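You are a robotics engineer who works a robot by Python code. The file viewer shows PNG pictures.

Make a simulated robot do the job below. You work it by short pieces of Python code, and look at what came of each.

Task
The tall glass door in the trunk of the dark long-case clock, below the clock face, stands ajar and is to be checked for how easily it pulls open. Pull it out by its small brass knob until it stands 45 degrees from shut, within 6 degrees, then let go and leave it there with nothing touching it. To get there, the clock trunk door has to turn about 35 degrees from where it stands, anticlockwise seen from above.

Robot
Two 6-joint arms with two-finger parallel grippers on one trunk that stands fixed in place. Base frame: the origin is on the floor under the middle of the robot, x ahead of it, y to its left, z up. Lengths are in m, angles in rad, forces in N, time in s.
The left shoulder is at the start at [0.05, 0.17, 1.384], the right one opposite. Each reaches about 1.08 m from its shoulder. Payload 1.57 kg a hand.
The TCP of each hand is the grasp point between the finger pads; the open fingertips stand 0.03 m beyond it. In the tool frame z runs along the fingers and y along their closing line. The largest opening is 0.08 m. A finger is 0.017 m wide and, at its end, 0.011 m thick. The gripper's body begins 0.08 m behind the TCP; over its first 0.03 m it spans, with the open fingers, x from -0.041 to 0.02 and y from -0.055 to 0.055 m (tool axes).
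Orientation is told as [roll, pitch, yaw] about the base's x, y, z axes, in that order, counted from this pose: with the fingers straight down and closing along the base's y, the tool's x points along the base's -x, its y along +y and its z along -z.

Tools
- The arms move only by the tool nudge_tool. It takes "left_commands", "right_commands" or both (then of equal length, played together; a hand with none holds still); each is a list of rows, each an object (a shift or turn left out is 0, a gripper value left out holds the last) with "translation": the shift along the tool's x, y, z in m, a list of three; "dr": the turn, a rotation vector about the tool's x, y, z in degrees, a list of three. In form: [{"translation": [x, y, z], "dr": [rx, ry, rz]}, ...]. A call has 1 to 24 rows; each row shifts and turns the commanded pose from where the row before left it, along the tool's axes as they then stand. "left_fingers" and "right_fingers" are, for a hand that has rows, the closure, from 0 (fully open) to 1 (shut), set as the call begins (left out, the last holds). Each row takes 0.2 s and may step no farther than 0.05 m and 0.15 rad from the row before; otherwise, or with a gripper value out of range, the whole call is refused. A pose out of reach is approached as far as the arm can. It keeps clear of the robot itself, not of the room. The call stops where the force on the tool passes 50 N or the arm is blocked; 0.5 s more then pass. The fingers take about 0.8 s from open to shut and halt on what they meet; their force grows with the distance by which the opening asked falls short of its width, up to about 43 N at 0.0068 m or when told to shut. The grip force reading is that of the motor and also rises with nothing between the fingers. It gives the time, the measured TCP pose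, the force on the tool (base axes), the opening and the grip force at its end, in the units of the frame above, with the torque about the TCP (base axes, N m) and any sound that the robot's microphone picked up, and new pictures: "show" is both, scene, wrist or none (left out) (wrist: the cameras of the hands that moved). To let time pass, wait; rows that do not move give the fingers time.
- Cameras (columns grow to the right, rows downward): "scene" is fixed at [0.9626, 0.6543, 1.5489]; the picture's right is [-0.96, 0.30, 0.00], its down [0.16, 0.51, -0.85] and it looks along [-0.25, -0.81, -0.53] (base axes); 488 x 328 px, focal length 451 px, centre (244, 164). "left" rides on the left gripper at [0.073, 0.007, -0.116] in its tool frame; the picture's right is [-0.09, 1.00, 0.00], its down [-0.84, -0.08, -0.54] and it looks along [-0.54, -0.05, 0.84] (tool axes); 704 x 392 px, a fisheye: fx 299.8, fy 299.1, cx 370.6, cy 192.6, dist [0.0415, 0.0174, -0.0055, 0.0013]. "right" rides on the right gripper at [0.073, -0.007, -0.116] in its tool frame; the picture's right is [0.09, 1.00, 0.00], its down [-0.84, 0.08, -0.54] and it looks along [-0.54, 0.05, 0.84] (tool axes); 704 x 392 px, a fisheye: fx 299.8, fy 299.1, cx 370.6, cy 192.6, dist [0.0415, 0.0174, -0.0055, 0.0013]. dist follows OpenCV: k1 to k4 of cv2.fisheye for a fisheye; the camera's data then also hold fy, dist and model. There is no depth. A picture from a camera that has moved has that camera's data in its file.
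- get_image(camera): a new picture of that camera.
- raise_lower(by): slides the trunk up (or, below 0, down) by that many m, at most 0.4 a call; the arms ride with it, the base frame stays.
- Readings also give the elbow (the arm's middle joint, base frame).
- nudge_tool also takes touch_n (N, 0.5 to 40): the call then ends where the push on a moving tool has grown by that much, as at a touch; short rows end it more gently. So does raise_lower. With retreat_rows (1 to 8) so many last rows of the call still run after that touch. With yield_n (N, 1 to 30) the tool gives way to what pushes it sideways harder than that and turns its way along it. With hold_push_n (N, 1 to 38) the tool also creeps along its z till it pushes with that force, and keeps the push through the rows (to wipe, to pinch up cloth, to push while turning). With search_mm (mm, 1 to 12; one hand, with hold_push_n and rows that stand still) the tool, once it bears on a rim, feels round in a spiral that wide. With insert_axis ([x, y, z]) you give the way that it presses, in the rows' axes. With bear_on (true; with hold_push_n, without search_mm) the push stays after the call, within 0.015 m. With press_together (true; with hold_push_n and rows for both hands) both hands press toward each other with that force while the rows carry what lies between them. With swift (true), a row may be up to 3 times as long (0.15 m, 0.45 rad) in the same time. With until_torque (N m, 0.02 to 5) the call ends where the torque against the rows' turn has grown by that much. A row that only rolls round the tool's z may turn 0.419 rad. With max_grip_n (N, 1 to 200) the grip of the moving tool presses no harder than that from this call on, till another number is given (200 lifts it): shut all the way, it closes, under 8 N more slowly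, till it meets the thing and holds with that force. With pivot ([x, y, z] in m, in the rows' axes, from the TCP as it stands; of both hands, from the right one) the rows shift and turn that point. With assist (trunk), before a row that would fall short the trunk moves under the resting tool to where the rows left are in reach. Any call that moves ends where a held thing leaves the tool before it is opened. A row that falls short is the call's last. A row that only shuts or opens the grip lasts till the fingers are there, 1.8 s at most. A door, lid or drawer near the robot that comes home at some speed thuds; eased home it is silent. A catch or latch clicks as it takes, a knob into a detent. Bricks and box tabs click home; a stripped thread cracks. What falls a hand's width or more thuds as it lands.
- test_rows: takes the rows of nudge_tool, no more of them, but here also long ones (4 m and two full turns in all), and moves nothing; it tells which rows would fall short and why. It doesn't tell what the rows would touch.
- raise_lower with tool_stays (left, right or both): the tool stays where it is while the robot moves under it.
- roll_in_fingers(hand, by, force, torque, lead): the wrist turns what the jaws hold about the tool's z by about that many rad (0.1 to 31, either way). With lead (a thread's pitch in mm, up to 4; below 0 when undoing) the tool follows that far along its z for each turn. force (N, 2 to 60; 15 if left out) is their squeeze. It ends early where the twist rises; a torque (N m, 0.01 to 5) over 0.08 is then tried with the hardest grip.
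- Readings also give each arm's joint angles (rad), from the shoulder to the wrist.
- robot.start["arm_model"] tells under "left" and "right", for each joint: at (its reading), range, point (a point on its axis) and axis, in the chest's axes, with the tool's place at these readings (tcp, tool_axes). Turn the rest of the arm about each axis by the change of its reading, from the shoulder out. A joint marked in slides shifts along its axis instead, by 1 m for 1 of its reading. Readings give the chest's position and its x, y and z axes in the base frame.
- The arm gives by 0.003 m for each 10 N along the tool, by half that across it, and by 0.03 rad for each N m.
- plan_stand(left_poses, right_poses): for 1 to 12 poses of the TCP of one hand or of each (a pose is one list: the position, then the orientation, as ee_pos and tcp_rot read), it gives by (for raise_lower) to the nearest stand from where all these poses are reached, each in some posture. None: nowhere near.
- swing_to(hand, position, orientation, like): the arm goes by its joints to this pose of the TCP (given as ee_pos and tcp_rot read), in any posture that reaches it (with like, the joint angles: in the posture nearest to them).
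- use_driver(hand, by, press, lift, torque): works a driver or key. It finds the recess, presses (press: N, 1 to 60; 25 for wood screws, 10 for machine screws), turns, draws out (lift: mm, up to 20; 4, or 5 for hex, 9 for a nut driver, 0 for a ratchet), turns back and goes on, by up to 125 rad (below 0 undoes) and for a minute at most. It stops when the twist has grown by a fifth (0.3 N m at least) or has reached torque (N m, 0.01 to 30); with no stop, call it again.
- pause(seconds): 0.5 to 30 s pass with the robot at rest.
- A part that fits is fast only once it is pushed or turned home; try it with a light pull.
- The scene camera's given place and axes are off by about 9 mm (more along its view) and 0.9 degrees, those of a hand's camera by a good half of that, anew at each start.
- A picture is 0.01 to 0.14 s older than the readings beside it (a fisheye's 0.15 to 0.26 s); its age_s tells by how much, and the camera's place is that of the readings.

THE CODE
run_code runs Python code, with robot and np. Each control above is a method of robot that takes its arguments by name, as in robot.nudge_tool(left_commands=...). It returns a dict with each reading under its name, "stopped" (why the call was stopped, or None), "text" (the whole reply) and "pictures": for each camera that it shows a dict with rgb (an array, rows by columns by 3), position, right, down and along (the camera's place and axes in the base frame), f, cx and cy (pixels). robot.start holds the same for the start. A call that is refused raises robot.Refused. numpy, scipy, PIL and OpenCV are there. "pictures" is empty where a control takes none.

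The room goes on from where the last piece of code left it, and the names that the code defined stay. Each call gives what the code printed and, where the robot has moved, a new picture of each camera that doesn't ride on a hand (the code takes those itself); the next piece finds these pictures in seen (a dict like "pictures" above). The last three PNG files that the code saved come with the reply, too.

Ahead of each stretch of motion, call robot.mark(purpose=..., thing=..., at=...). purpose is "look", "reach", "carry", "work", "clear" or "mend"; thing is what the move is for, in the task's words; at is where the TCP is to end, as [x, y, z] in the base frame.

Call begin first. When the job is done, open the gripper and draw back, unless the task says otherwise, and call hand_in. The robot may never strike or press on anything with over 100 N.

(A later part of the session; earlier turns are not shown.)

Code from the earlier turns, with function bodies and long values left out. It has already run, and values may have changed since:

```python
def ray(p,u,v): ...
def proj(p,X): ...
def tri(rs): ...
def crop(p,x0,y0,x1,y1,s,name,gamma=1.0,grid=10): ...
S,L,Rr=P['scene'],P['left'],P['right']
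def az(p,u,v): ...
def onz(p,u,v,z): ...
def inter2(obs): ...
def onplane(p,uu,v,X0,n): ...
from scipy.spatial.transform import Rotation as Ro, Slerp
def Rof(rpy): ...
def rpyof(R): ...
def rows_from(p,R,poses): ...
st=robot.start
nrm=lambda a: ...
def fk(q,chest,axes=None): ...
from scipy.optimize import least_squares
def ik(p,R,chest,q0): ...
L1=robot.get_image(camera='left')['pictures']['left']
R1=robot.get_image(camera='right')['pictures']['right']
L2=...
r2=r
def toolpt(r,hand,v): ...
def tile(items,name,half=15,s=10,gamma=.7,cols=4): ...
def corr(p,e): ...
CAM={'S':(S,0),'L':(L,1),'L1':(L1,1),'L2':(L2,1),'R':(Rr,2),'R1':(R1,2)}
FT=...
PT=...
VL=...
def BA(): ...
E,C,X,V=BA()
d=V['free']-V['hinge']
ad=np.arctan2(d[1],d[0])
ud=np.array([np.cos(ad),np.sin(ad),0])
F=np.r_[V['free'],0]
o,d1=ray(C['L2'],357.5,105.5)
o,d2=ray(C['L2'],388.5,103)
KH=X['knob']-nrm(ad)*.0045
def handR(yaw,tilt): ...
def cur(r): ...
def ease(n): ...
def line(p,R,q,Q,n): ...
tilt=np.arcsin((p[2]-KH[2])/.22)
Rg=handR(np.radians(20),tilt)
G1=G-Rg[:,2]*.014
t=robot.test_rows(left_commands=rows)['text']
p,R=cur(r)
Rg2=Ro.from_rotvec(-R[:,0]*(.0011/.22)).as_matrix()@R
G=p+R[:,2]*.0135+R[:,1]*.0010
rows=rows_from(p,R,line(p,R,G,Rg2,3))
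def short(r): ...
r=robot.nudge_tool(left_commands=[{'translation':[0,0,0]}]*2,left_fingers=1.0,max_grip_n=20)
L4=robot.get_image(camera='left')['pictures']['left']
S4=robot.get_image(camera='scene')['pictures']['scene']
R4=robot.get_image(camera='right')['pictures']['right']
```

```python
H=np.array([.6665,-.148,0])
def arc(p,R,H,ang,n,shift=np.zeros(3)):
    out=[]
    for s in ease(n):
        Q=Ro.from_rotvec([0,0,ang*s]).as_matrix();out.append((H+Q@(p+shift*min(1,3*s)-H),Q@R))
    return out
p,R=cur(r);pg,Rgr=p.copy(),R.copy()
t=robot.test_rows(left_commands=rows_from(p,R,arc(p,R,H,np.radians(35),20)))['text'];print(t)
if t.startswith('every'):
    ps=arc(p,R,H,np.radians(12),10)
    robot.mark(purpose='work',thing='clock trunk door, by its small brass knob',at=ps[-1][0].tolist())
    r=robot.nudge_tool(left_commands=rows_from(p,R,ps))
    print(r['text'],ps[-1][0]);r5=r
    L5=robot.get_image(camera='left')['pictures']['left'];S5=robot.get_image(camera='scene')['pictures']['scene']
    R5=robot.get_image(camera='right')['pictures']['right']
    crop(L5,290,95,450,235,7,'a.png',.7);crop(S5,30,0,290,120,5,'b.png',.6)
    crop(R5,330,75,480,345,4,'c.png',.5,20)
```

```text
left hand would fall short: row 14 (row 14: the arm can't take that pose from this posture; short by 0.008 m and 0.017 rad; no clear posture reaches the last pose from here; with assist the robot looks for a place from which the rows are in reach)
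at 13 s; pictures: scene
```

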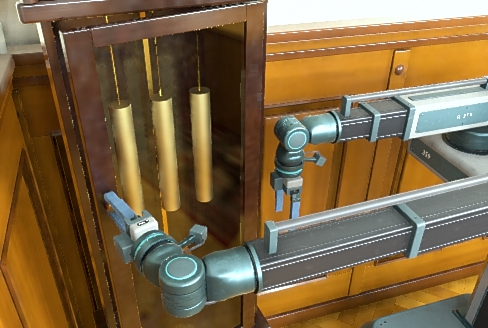

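```python
p,R=cur(r)
q=np.array(r['left_joint angles'])
for pp,RR in arc(p,R,H,np.radians(35),20)[1::3]:
    print(ik(pp,RR,r['chest position'],q))
for ang,n in [(12,10),(35,20),(35,24),(35,16),(35,22),(30,20),(40,24)]:
    print(ang,n,robot.test_rows(left_commands=rows_from(p,R,arc(p,R,H,np.radians(ang),n)))['text'])
a=arc(p,R,H,np.radians(12),10);b=arc(*a[-1],H,np.radians(23),14)
print(robot.test_rows(left_commands=rows_from(p,R,a+b))['text'])
```

```text
(array([ 0.0461,  0.    ,  0.2227,  0.2227,  1.5384, -1.2542,  0.012 ]), np.float64(-0.0015789759767535255), np.float64(2.6581005699374195e-22))
(array([ 0.0682,  0.    ,  0.2089,  0.2089,  1.5378, -1.1979,  0.014 ]), np.float64(-0.0015792447327051512), np.float64(1.4402926421115494e-32))
(array([ 0.0995,  0.    ,  0.1869,  0.1869,  1.5365, -1.1097,  0.0172]), np.float64(-0.0015796634668563388), np.float64(1.8694852785213344e-26))
(array([ 0.1307,  0.    ,  0.1606,  0.1606,  1.5344, -1.0049,  0.0215]), np.float64(-0.001580142120564178), np.float64(1.9005673684564834e-22))
(array([ 0.1547,  0.    ,  0.1349,  0.1349,  1.5316, -0.9012,  0.0263]), np.float64(-0.00158057721065111), np.float64(1.907340913373944e-19))
(array([ 0.1683,  0.    ,  0.1154,  0.1154,  1.5287, -0.8199,  0.0307]), np.float64(-0.001580875751978805), np.float64(1.6905301333356244e-17))
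(array([ 0.1724,  0.    ,  0.1076,  0.1076,  1.5274, -0.787 ,  0.0326]), np.float64(-0.0015809831193201607), np.float64(1.2435947770387871e-31))
12 10 every row is in reach
35 20 left hand would fall short: row 14 (row 14: the arm can't take that pose from this posture; short by 0.008 m and 0.017 rad; no clear posture reaches the last pose from here; with assist the robot looks for a place from which the rows are in reach)
35 24 left hand would fall short: row 14 (row 14: the arm can't take that pose from this posture; short by 0.013 m and 0.035 rad; no clear posture reaches the last pose from here; with assist the robot looks for a place from which the rows are in reach)
35 16 left hand would fall short: row 16 (row 16: the arm can't take that pose from this posture; short by 0.003 m and 0.017 rad; no clear posture reaches the last pose from here; it does with the tool turned by [0.017, -0.017, 0.524] rad about the base axes; with assist the robot looks for a place from which the rows are in reach)
35 22 left hand would fall short: row 13 (row 13: the arm can't take that pose from this posture; short by 0.007 m and 0.017 rad; no clear posture reaches the last pose from here; with assist the robot looks for a place from which the rows are in reach)
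30 20 left hand would fall short: row 14 (row 14: the arm can't take that pose from this posture; short by 0.012 m and 0.035 rad; no clear posture reaches the last pose from here; with assist the robot looks for a place from which the rows are in reach)
40 24 left hand would fall short: row 14 (row 14: the arm can't take that pose from this posture; short by 0.008 m and 0.017 rad; no clear posture reaches the last pose from here; with assist the robot looks for a place from which the rows are in reach)
left hand would fall short: row 16 (row 16: the arm can't take that pose from this posture; short by 0.014 m and 0.035 rad; no clear posture reaches the last pose from here; with assist the robot looks for a place from which the rows are in reach)
at 13 s; pictures: scene
```

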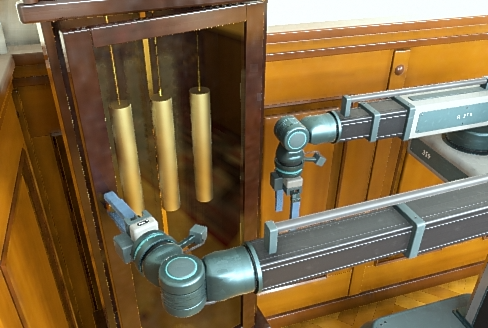

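```python
def arc(p,R,H,ang,n,shift=np.zeros(3),dt0=0,dt1=0):
    out=[]
    for s in ease(n):
        Q=Ro.from_rotvec([0,0,ang*s]).as_matrix();k=min(1,3*s)
        T=Ro.from_rotvec([-(dt0*k+dt1*s),0,0]).as_matrix()
        out.append((H+Q@(p+shift*k-H),Q@R@T))
    return out
for dt0 in (-.008,-.005,-.003,-.002,-.001,0,.001,.002,.003,.005,.008):
    print(dt0,[robot.test_rows(left_commands=rows_from(p,R,arc(p,R,H,np.radians(35),n,dt0=dt0,dt1=d1)))['text'][:45] for n,d1 in((24,0),(24,-.0018),(20,-.0018))])
```

```text
-0.008 ['every row is in reach', 'every row is in reach', 'every row is in reach']
-0.005 ['every row is in reach', 'every row is in reach', 'every row is in reach']
-0.003 ['every row is in reach', 'every row is in reach', 'every row is in reach']
-0.002 ['every row is in reach', 'every row is in reach', 'every row is in reach']
-0.001 ['left hand would fall short: row 16 (row 16: t', 'every row is in reach', 'every row is in reach']
0 ['left hand would fall short: row 14 (row 14: t', 'every row is in reach', 'every row is in reach']
0.001 ['left hand would fall short: row 14 (row 14: t', 'left hand would fall short: row 14 (row 14: t', 'left hand would fall short: row 14 (row 14: t']
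0.002 ['left hand would fall short: row 13 (row 13: t', 'left hand would fall short: row 14 (row 14: t', 'left hand would fall short: row 13 (row 13: t']
0.003 ['left hand would fall short: row 11 (row 11: t', 'left hand would fall short: row 12 (row 12: t', 'left hand would fall short: row 12 (row 12: t']
0.005 ['left hand would fall short: row 9 (row 9: the', 'left hand would fall short: row 10 (row 10: t', 'left hand would fall short: row 8 (row 8: the']
0.008 ['left hand would fall short: row 7 (row 7: the', 'left hand would fall short: row 8 (row 8: the', 'left hand would fall short: row 6 (row 6: the']
at 13 s; pictures: scene
```

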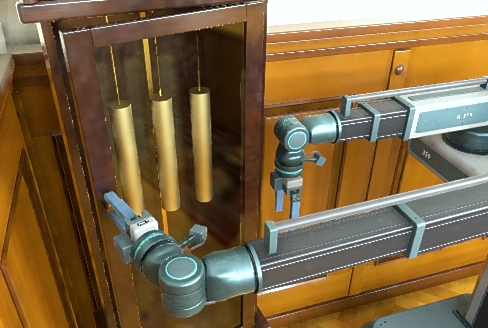

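```python
ps=arc(p,R,H,np.radians(12),10,dt0=-.003,dt1=-.0006)
robot.mark(purpose='work',thing='clock trunk door, by its small brass knob',at=ps[-1][0].tolist())
r=robot.nudge_tool(left_commands=rows_from(p,R,ps))
print(r['text'],ps[-1][0]);r5=r
L5=robot.get_image(camera='left')['pictures']['left'];S5=robot.get_image(camera='scene')['pictures']['scene']
R5=robot.get_image(camera='right')['pictures']['right']
crop(L5,290,95,450,235,7,'a.png',.7);crop(S5,30,0,290,120,5,'b.png',.6)
crop(R5,330,75,480,345,4,'c.png',.5,20)
```

```text
t: 15.3
left_ee_pos: [0.9383, 0.0603, 1.0538]
left_tcp_rot: [-1.543, 0.003, 0.559]
left_wrist_force: [3.1, 2.0, -0.3]
left_wrist_torque: [-0.01, -0.01, 0.02]
left_opening: 0.0218
left_finger_force: 16.9
left_joint angles: [0.099, 0.0, 0.175, 0.199, 1.539, -1.11, 0.016]
left_elbow: [0.7189, 0.2381, 1.0624]
right_ee_pos: [0.584, -0.163, 0.8417]
right_tcp_rot: [0.0, 0.001, -0.002]
right_wrist_force: [0.3, 0.2, -0.6]
right_wrist_torque: [-0.01, 0.01, -0.01]
right_opening: 0.08
right_finger_force: 0.0
right_joint angles: [-0.012, 0.0, 0.066, 0.065, 0.0, -1.571, 0.012]
right_elbow: [0.4828, -0.1651, 1.0646]
left joints allow a turn about the tool's z of: [2.967, -2.967]
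trunk travel left (down, up): [-0.569, 0.401]
chest position: [0.002, -0.0003, 1.0621]
chest axes: [[1.0, 0.0, -0.0019], [0.0, 1.0, -0.0003], [0.0019, 0.0003, 1.0]] [0.938  0.0583 1.0544]
at 15 s; pictures: scene, a.png, b.png, c.png
```

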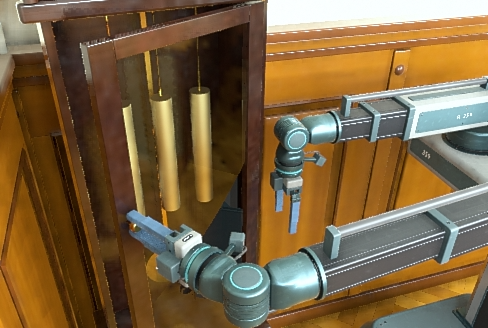

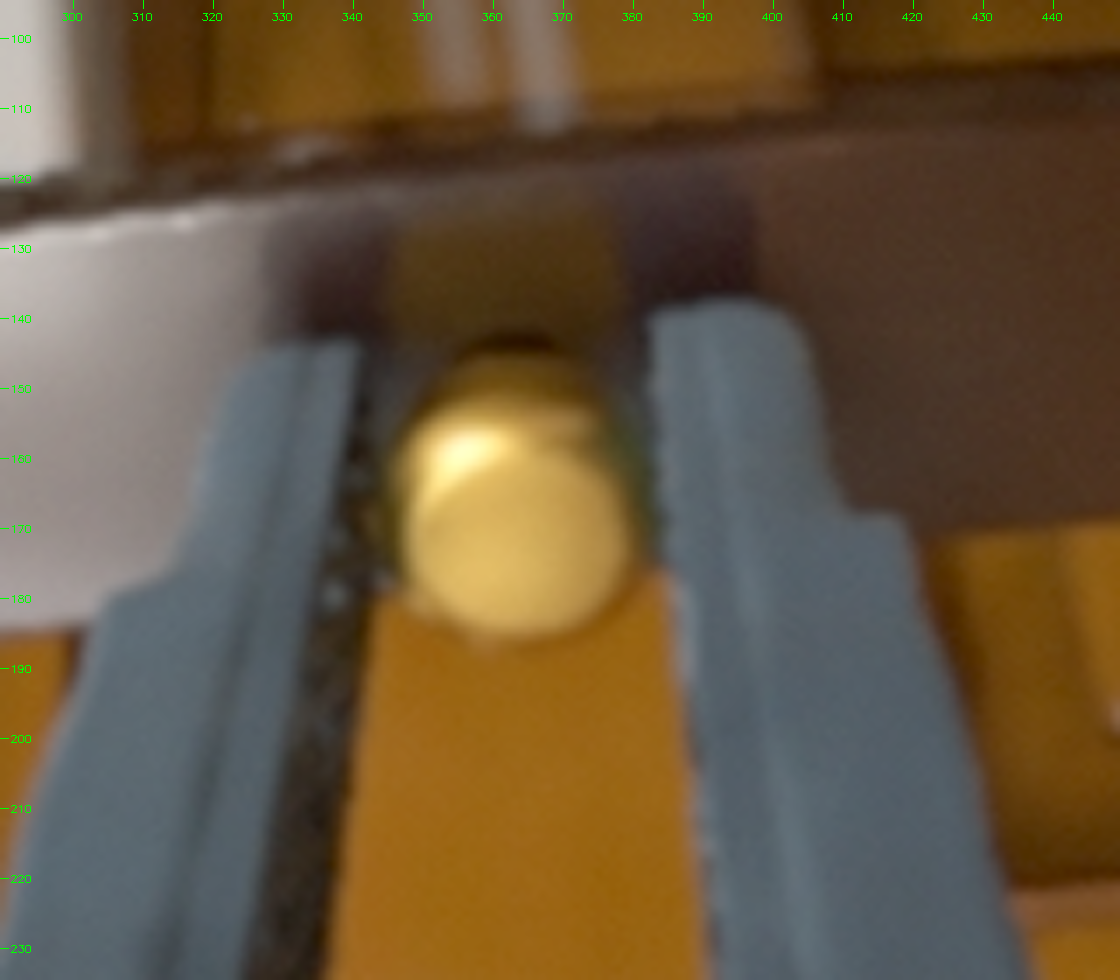

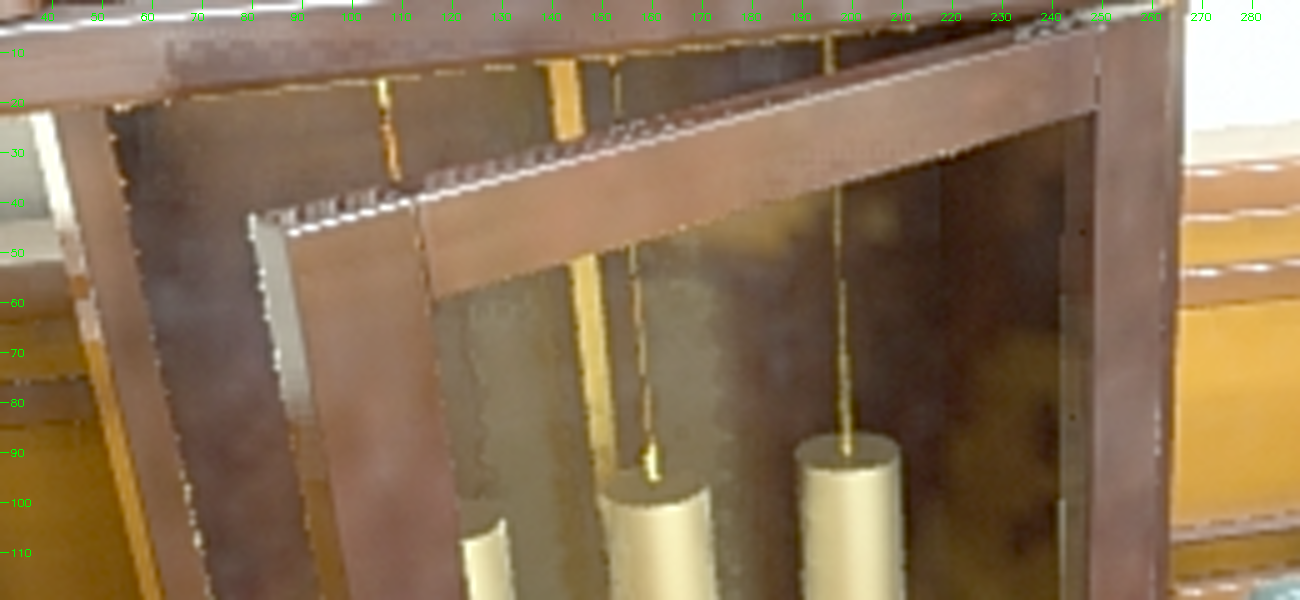

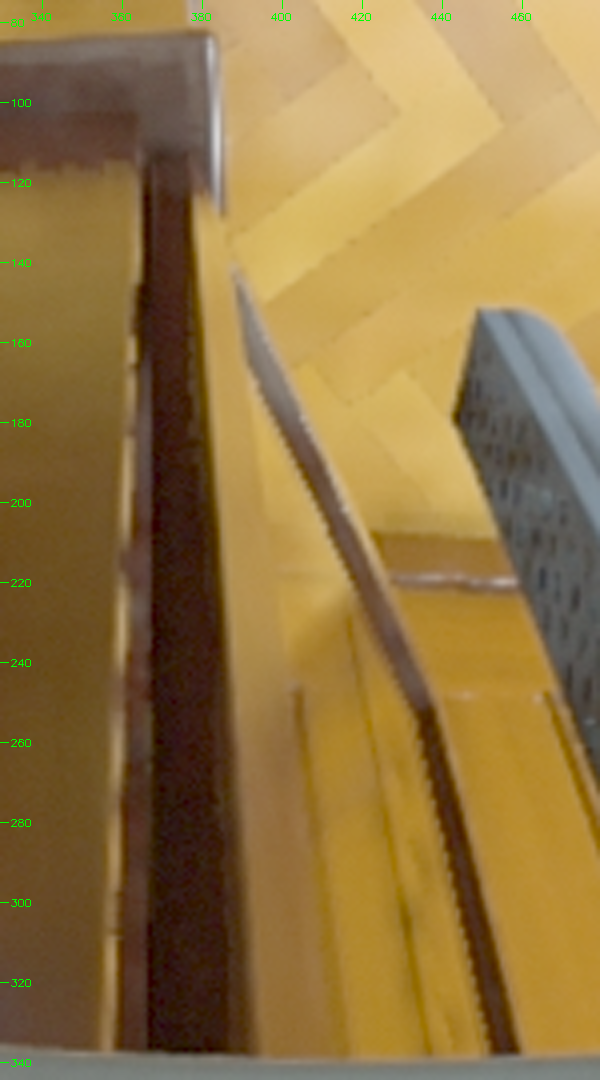

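```python
def hdir(c,a,b,z):
    A=onz(c,*a,z);B=onz(c,*b,z);d=B-A;return np.degrees(np.arctan2(d[1],d[0]))
print('plinth',hdir(C['L'],(252,46),(288,141),.09),hdir(C['L1'],(216,57),(261,167),.09))
print('waist',hdir(C['L'],(211,57),(229,102),.44),hdir(C['L1'],(142,83),(176,155),.44))
print('sides',hdir(C['R'],(279,67),(376,58.5),.44)-90,hdir(C['R'],(304,53),(375,47.5),.09)-90,hdir(C['R1'],(232,96),(381,82),.44)-90)
print('case top rail',hdir(C['S'],(205,6.3),(54,21),1.36))
print('door top now',hdir(C['S'],(250,4.8),(88,46),1.354),'before',hdir(C['S'],(252,3.5),(65,33),1.354))
H=np.r_[V['hinge'],0]
c=onz(C['S'],87,46.3,X['otc'][2]);d=c-H;print(c,np.hypot(*d[:2]),np.degrees(np.arctan2(d[1],d[0])))
p,R=cur(r)
ang=lambda p:np.degrees(np.arctan2(p[1]-H[1],p[0]-H[0]))
print(ang(p)-ang(pg),np.hypot(*(p-H)[:2]),np.hypot(*(pg-H)[:2]))
```

```text
plinth 8.454039316141825 7.582080847861244
waist 8.093493592015394 7.313956997064366
sides 8.352509975629772 8.236399219046106 8.291265923075542
case top rail 7.081760736345744
door top now 30.29235914854791 before 17.72717445459529
[0.9745 0.0379 1.3541] 0.3582425267311225 30.31588128570089
12.30384590731039 0.34035643608955846 0.3399883406618106
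at 15 s; pictures: none, as the robot has not moved
```

```python
u=(p-H)*[1,1,0];u/=np.linalg.norm(u)
ps=arc(p,R,H,np.radians(22.7),15,shift=u*.0004,dt1=-.0012)
rows=rows_from(p,R,ps)
t=robot.test_rows(left_commands=rows)['text'];print(t)
if t.startswith('every'):
    robot.mark(purpose='work',thing='clock trunk door, by its small brass knob',at=ps[-1][0].tolist())
    r=robot.nudge_tool(left_commands=rows)
    print(r['text'],ps[-1][0]);r6=r
    L6=robot.get_image(camera='left')['pictures']['left'];S6=robot.get_image(camera='scene')['pictures']['scene']
    R6=robot.get_image(camera='right')['pictures']['right']
    crop(L6,290,95,450,235,7,'a.png',.7);crop(S6,30,0,290,120,5,'b.png',.6)
    crop(R6,0,0,704,392,2,'c.png',.6,50)
    print('turned',ang(cur(r)[0])-ang(pg))
    for a_ in (39,45,51):
        b=np.radians(8+a_);print(a_,proj(C['S'],H+[.3583*np.cos(b),.3583*np.sin(b),1.3541]))
```

```text
every row is in reach
t: 18.6
left_ee_pos: [0.8401, 0.1506, 1.0552]
left_tcp_rot: [-1.542, 0.003, 0.957]
left_wrist_force: [3.1, 3.5, -3.8]
left_wrist_torque: [0.07, 0.08, 0.17]
left_opening: 0.0218
left_finger_force: 16.9
left_joint angles: [0.173, 0.0, 0.096, 0.12, 1.531, -0.789, 0.028]
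left_elbow: [0.561, 0.2574, 1.0636]
right_ee_pos: [0.5842, -0.1627, 0.8416]
right_tcp_rot: [-0.002, 0.001, -0.002]
right_wrist_force: [-0.5, 0.1, -0.8]
right_wrist_torque: [-0.03, 0.0, -0.04]
right_opening: 0.08
right_finger_force: 0.1
right_joint angles: [-0.012, 0.0, 0.066, 0.065, 0.0, -1.571, 0.012]
right_elbow: [0.4828, -0.1651, 1.0646]
left joints allow a turn about the tool's z of: [2.967, -2.967]
trunk travel left (down, up): [-0.569, 0.401]
chest position: [0.0008, 0.0006, 1.0633]
chest axes: [[1.0, 0.0001, -0.0021], [-0.0001, 1.0, -0.0006], [0.0021, 0.0006, 1.0]] [0.8389 0.1503 1.0538]
turned 34.86365315756717
39 [145.3102  61.9869]
45 [172.8035  66.3988]
51 [202.963   69.8667]
at 19 s; pictures: scene, a.png, b.png, c.png
```

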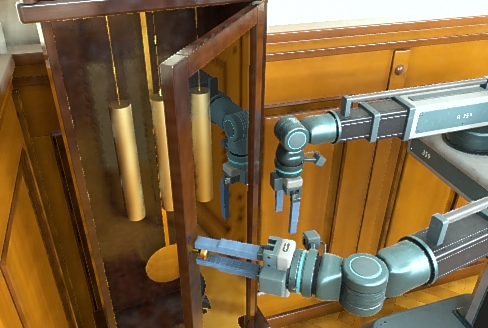

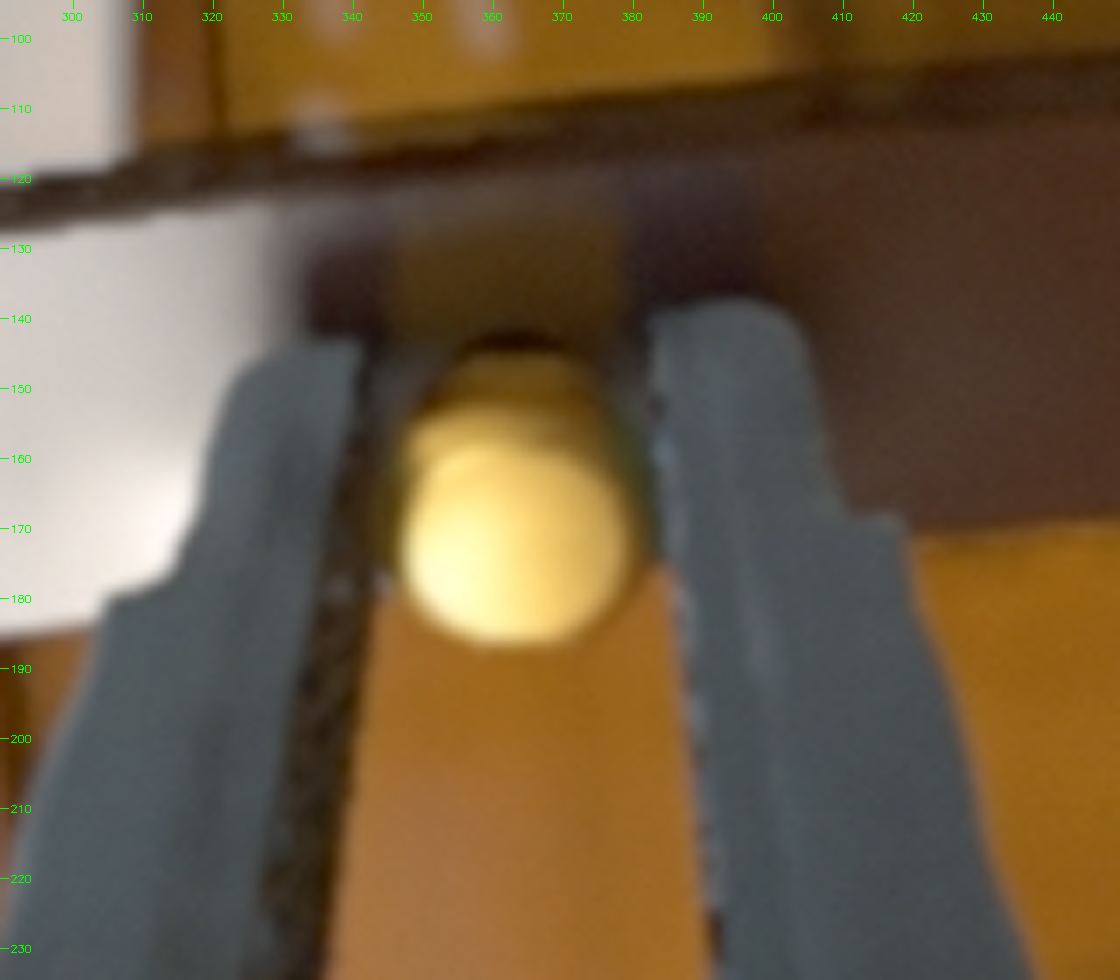

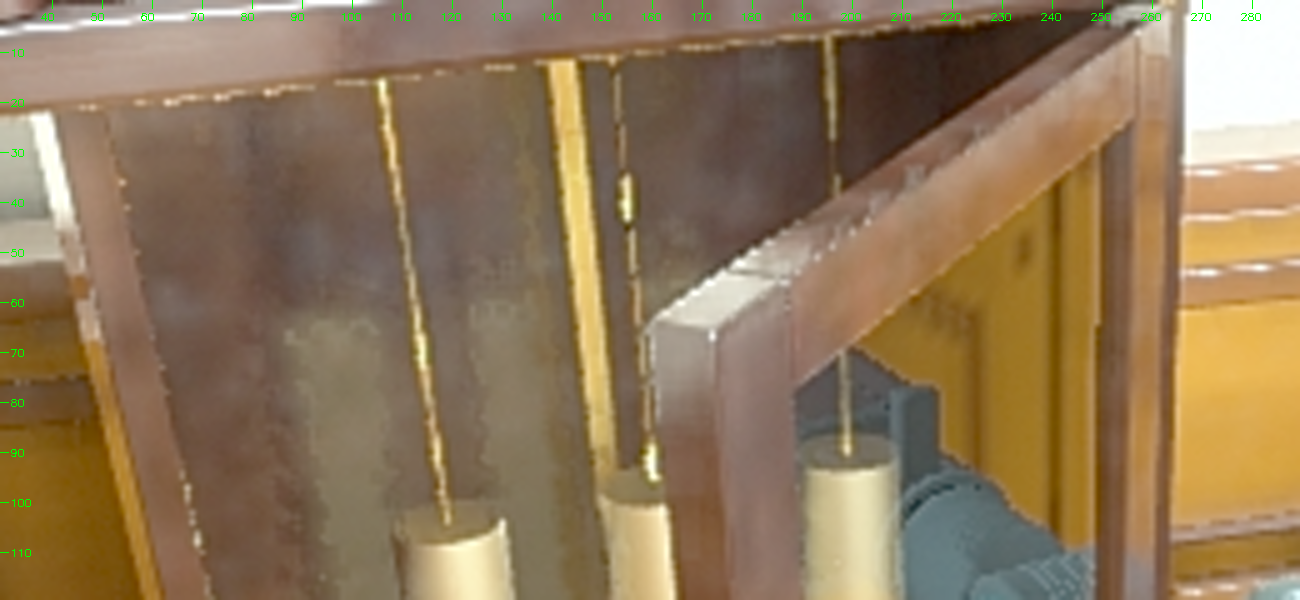

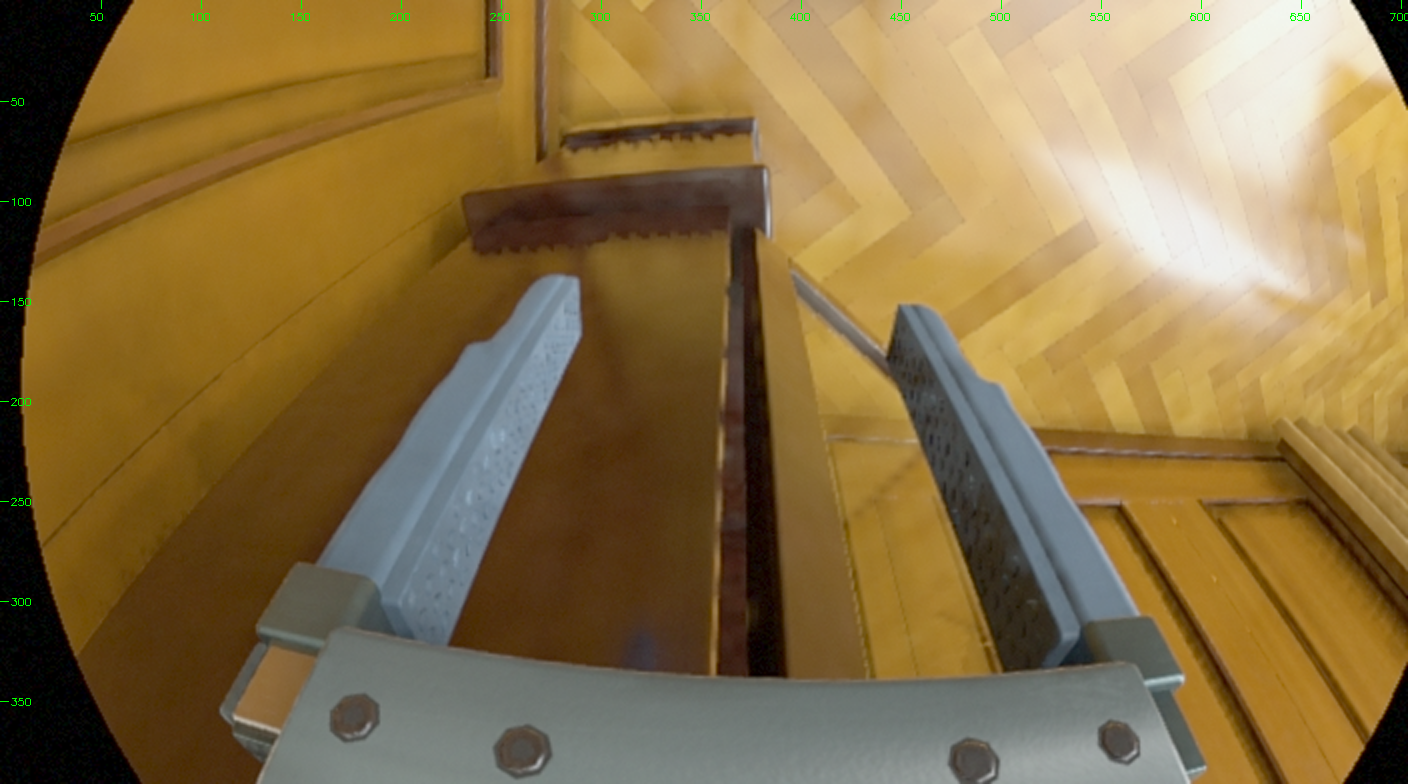

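```python
p,R=cur(r)
b=-R[:,2]*[1,1,0];b/=np.linalg.norm(b)
rows=rows_from(p,R,line(p,R,p+b*.11,R,7))
t=robot.test_rows(left_commands=rows)['text'];print(t)
if t.startswith('every'):
    robot.mark(purpose='clear',thing='small brass knob of the clock trunk door',at=(p+b*.11).tolist())
    r=robot.nudge_tool(left_commands=[{'translation':[0,0,0]}],left_fingers=0.0);short(r)
    if r['left_opening']>.04:
        r=robot.nudge_tool(left_commands=rows);print(r['text'])
    S7=robot.get_image(camera='scene')['pictures']['scene'];L7=robot.get_image(camera='left')['pictures']['left']
    crop(S7,30,0,290,120,5,'b.png',.6);crop(L7,0,0,704,392,2,'a.png',.7,50)
```

```text
every row is in reach
{'stopped': None, 't': 20.2, 'left_ee_pos': [0.839, 0.1501, 1.056], 'left_tcp_rot': [-1.542, 0.004, 0.956], 'left_wrist_force': [0.8, 0.4, 0.4], 'left_wrist_torque': [0.03, 0.0, -0.01], 'left_opening': 0.0798, 'left_finger_force': 0.1}
t: 22.2
left_ee_pos: [0.7493, 0.2137, 1.056]
left_tcp_rot: [-1.543, 0.0, 0.952]
left_wrist_force: [-0.7, 0.1, -1.1]
left_wrist_torque: [0.01, 0.01, 0.0]
left_opening: 0.0798
left_finger_force: 0.0
left_joint angles: [0.316, 0.0, 0.061, 0.086, 1.538, -0.934, 0.019]
left_elbow: [0.4746, 0.3116, 1.0611]
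right_ee_pos: [0.5841, -0.163, 0.8421]
right_tcp_rot: [0.0, 0.001, -0.002]
right_wrist_force: [0.3, -0.1, -1.2]
right_wrist_torque: [-0.01, -0.02, 0.01]
right_opening: 0.08
right_finger_force: 0.1
right_joint angles: [-0.012, 0.0, 0.068, 0.065, 0.0, -1.573, 0.012]
right_elbow: [0.4828, -0.1651, 1.0646]
left joints allow a turn about the tool's z of: [0.0, 0.0]
trunk travel left (down, up): [-0.568, 0.402]
chest position: [0.0013, 0.0008, 1.0622]
chest axes: [[1.0, 0.0, -0.0012], [0.0, 1.0, -0.0002], [0.0012, 0.0002, 1.0]]
at 22 s; pictures: scene, b.png, a.png
```

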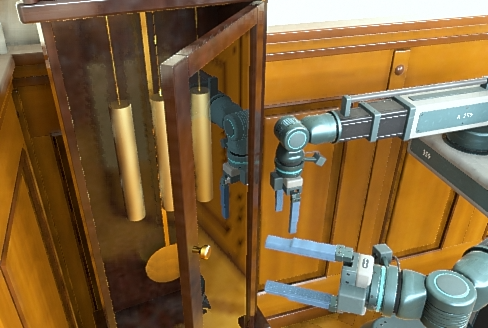

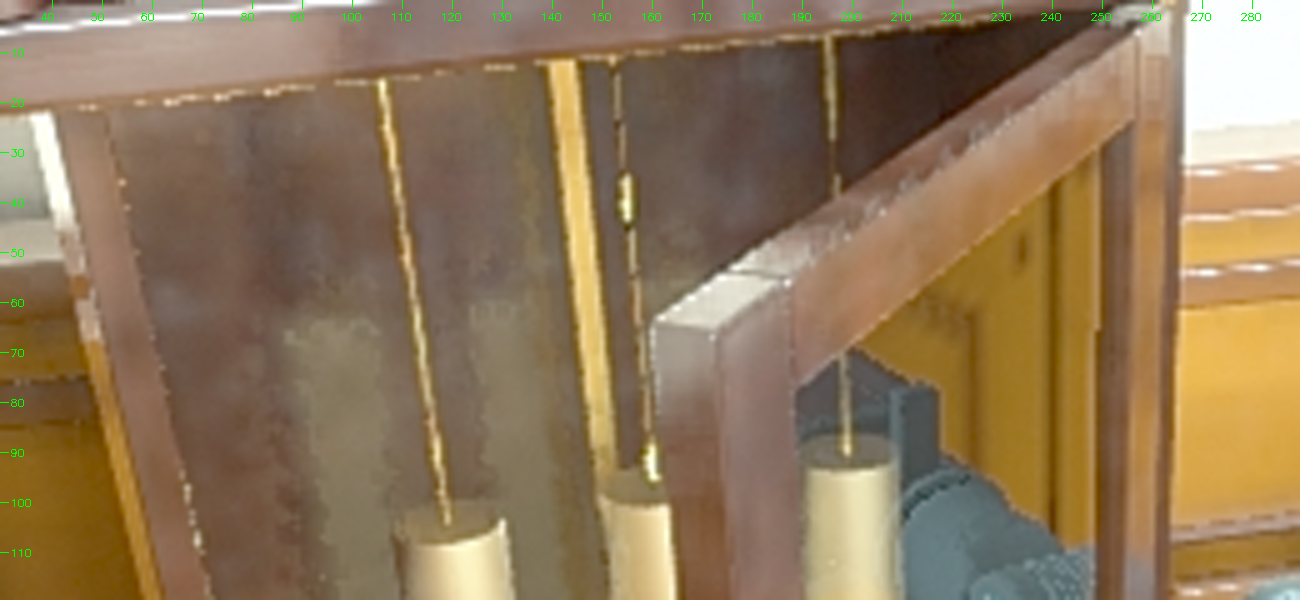

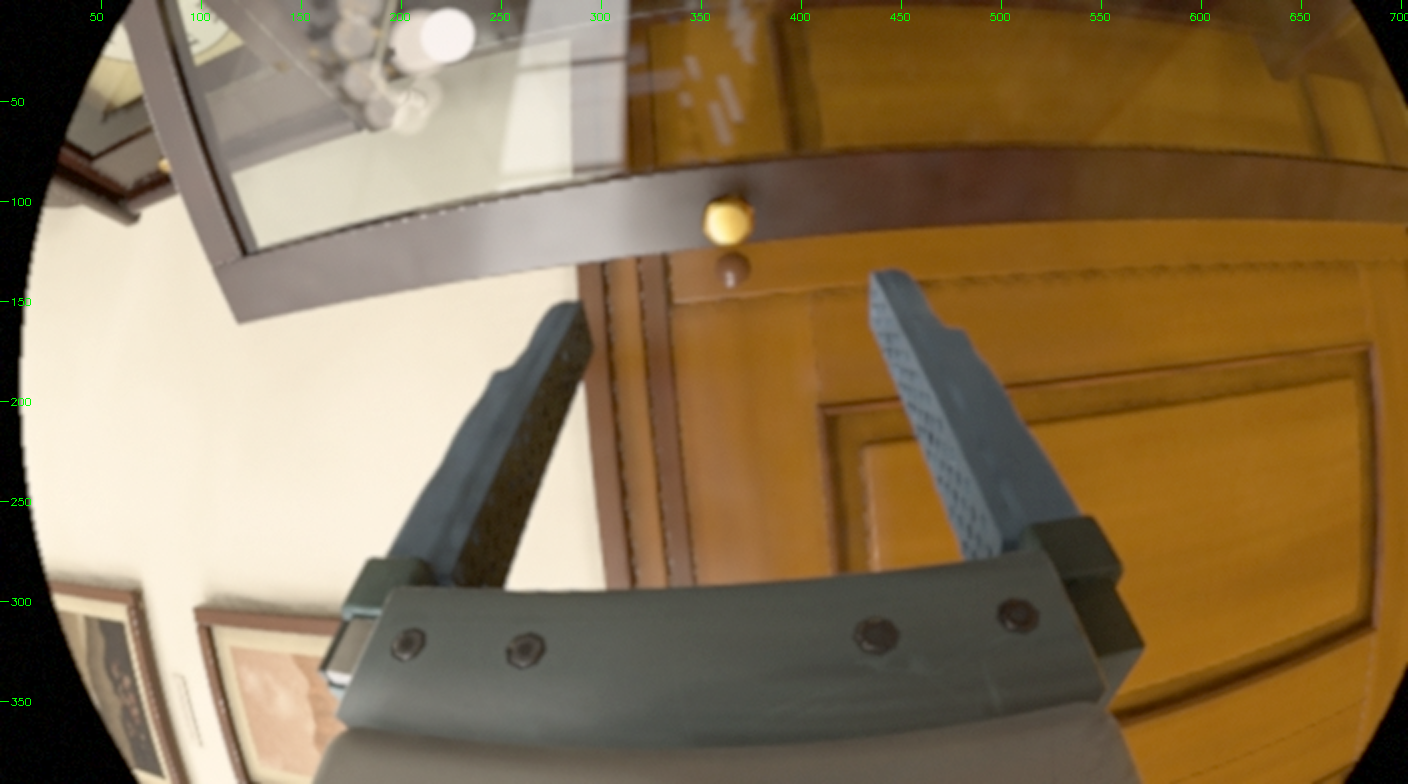

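```python
r=robot.pause(seconds=2);short(r);print(r['right_wrist_force'])
S8=robot.get_image(camera='scene')['pictures']['scene']
tile([(S6,173,66,'held'),(S7,173,66,'let go'),(S8,173,66,'2 s later')],'a.png',cols=3)
c=onz(C['S'],173.3,66.2,X['otc'][2]);d=c-H;print('from shut',np.degrees(np.arctan2(d[1],d[0]))-8.0)
```

```text
{'stopped': None, 't': 24.2, 'left_ee_pos': [0.7493, 0.2134, 1.056], 'left_tcp_rot': [-1.543, 0.0, 0.952], 'left_wrist_force': [0.2, -0.7, 0.6], 'left_wrist_torque': [-0.01, -0.01, 0.02], 'left_opening': 0.0798, 'left_finger_force': 0.2}
[-0.6, -0.5, -0.1]
from shut 45.03734404134746
at 24 s; pictures: scene, a.png
```

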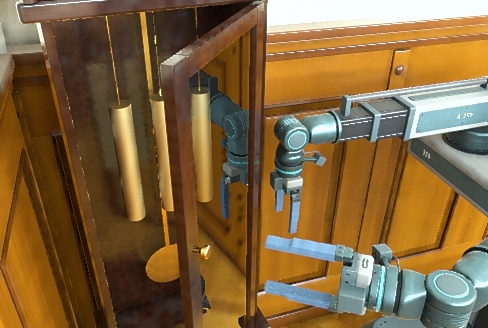

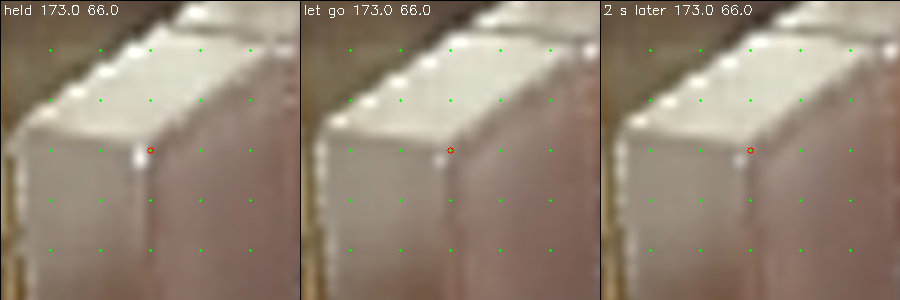

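Request:
hand_in()

```text
Handed in.
```

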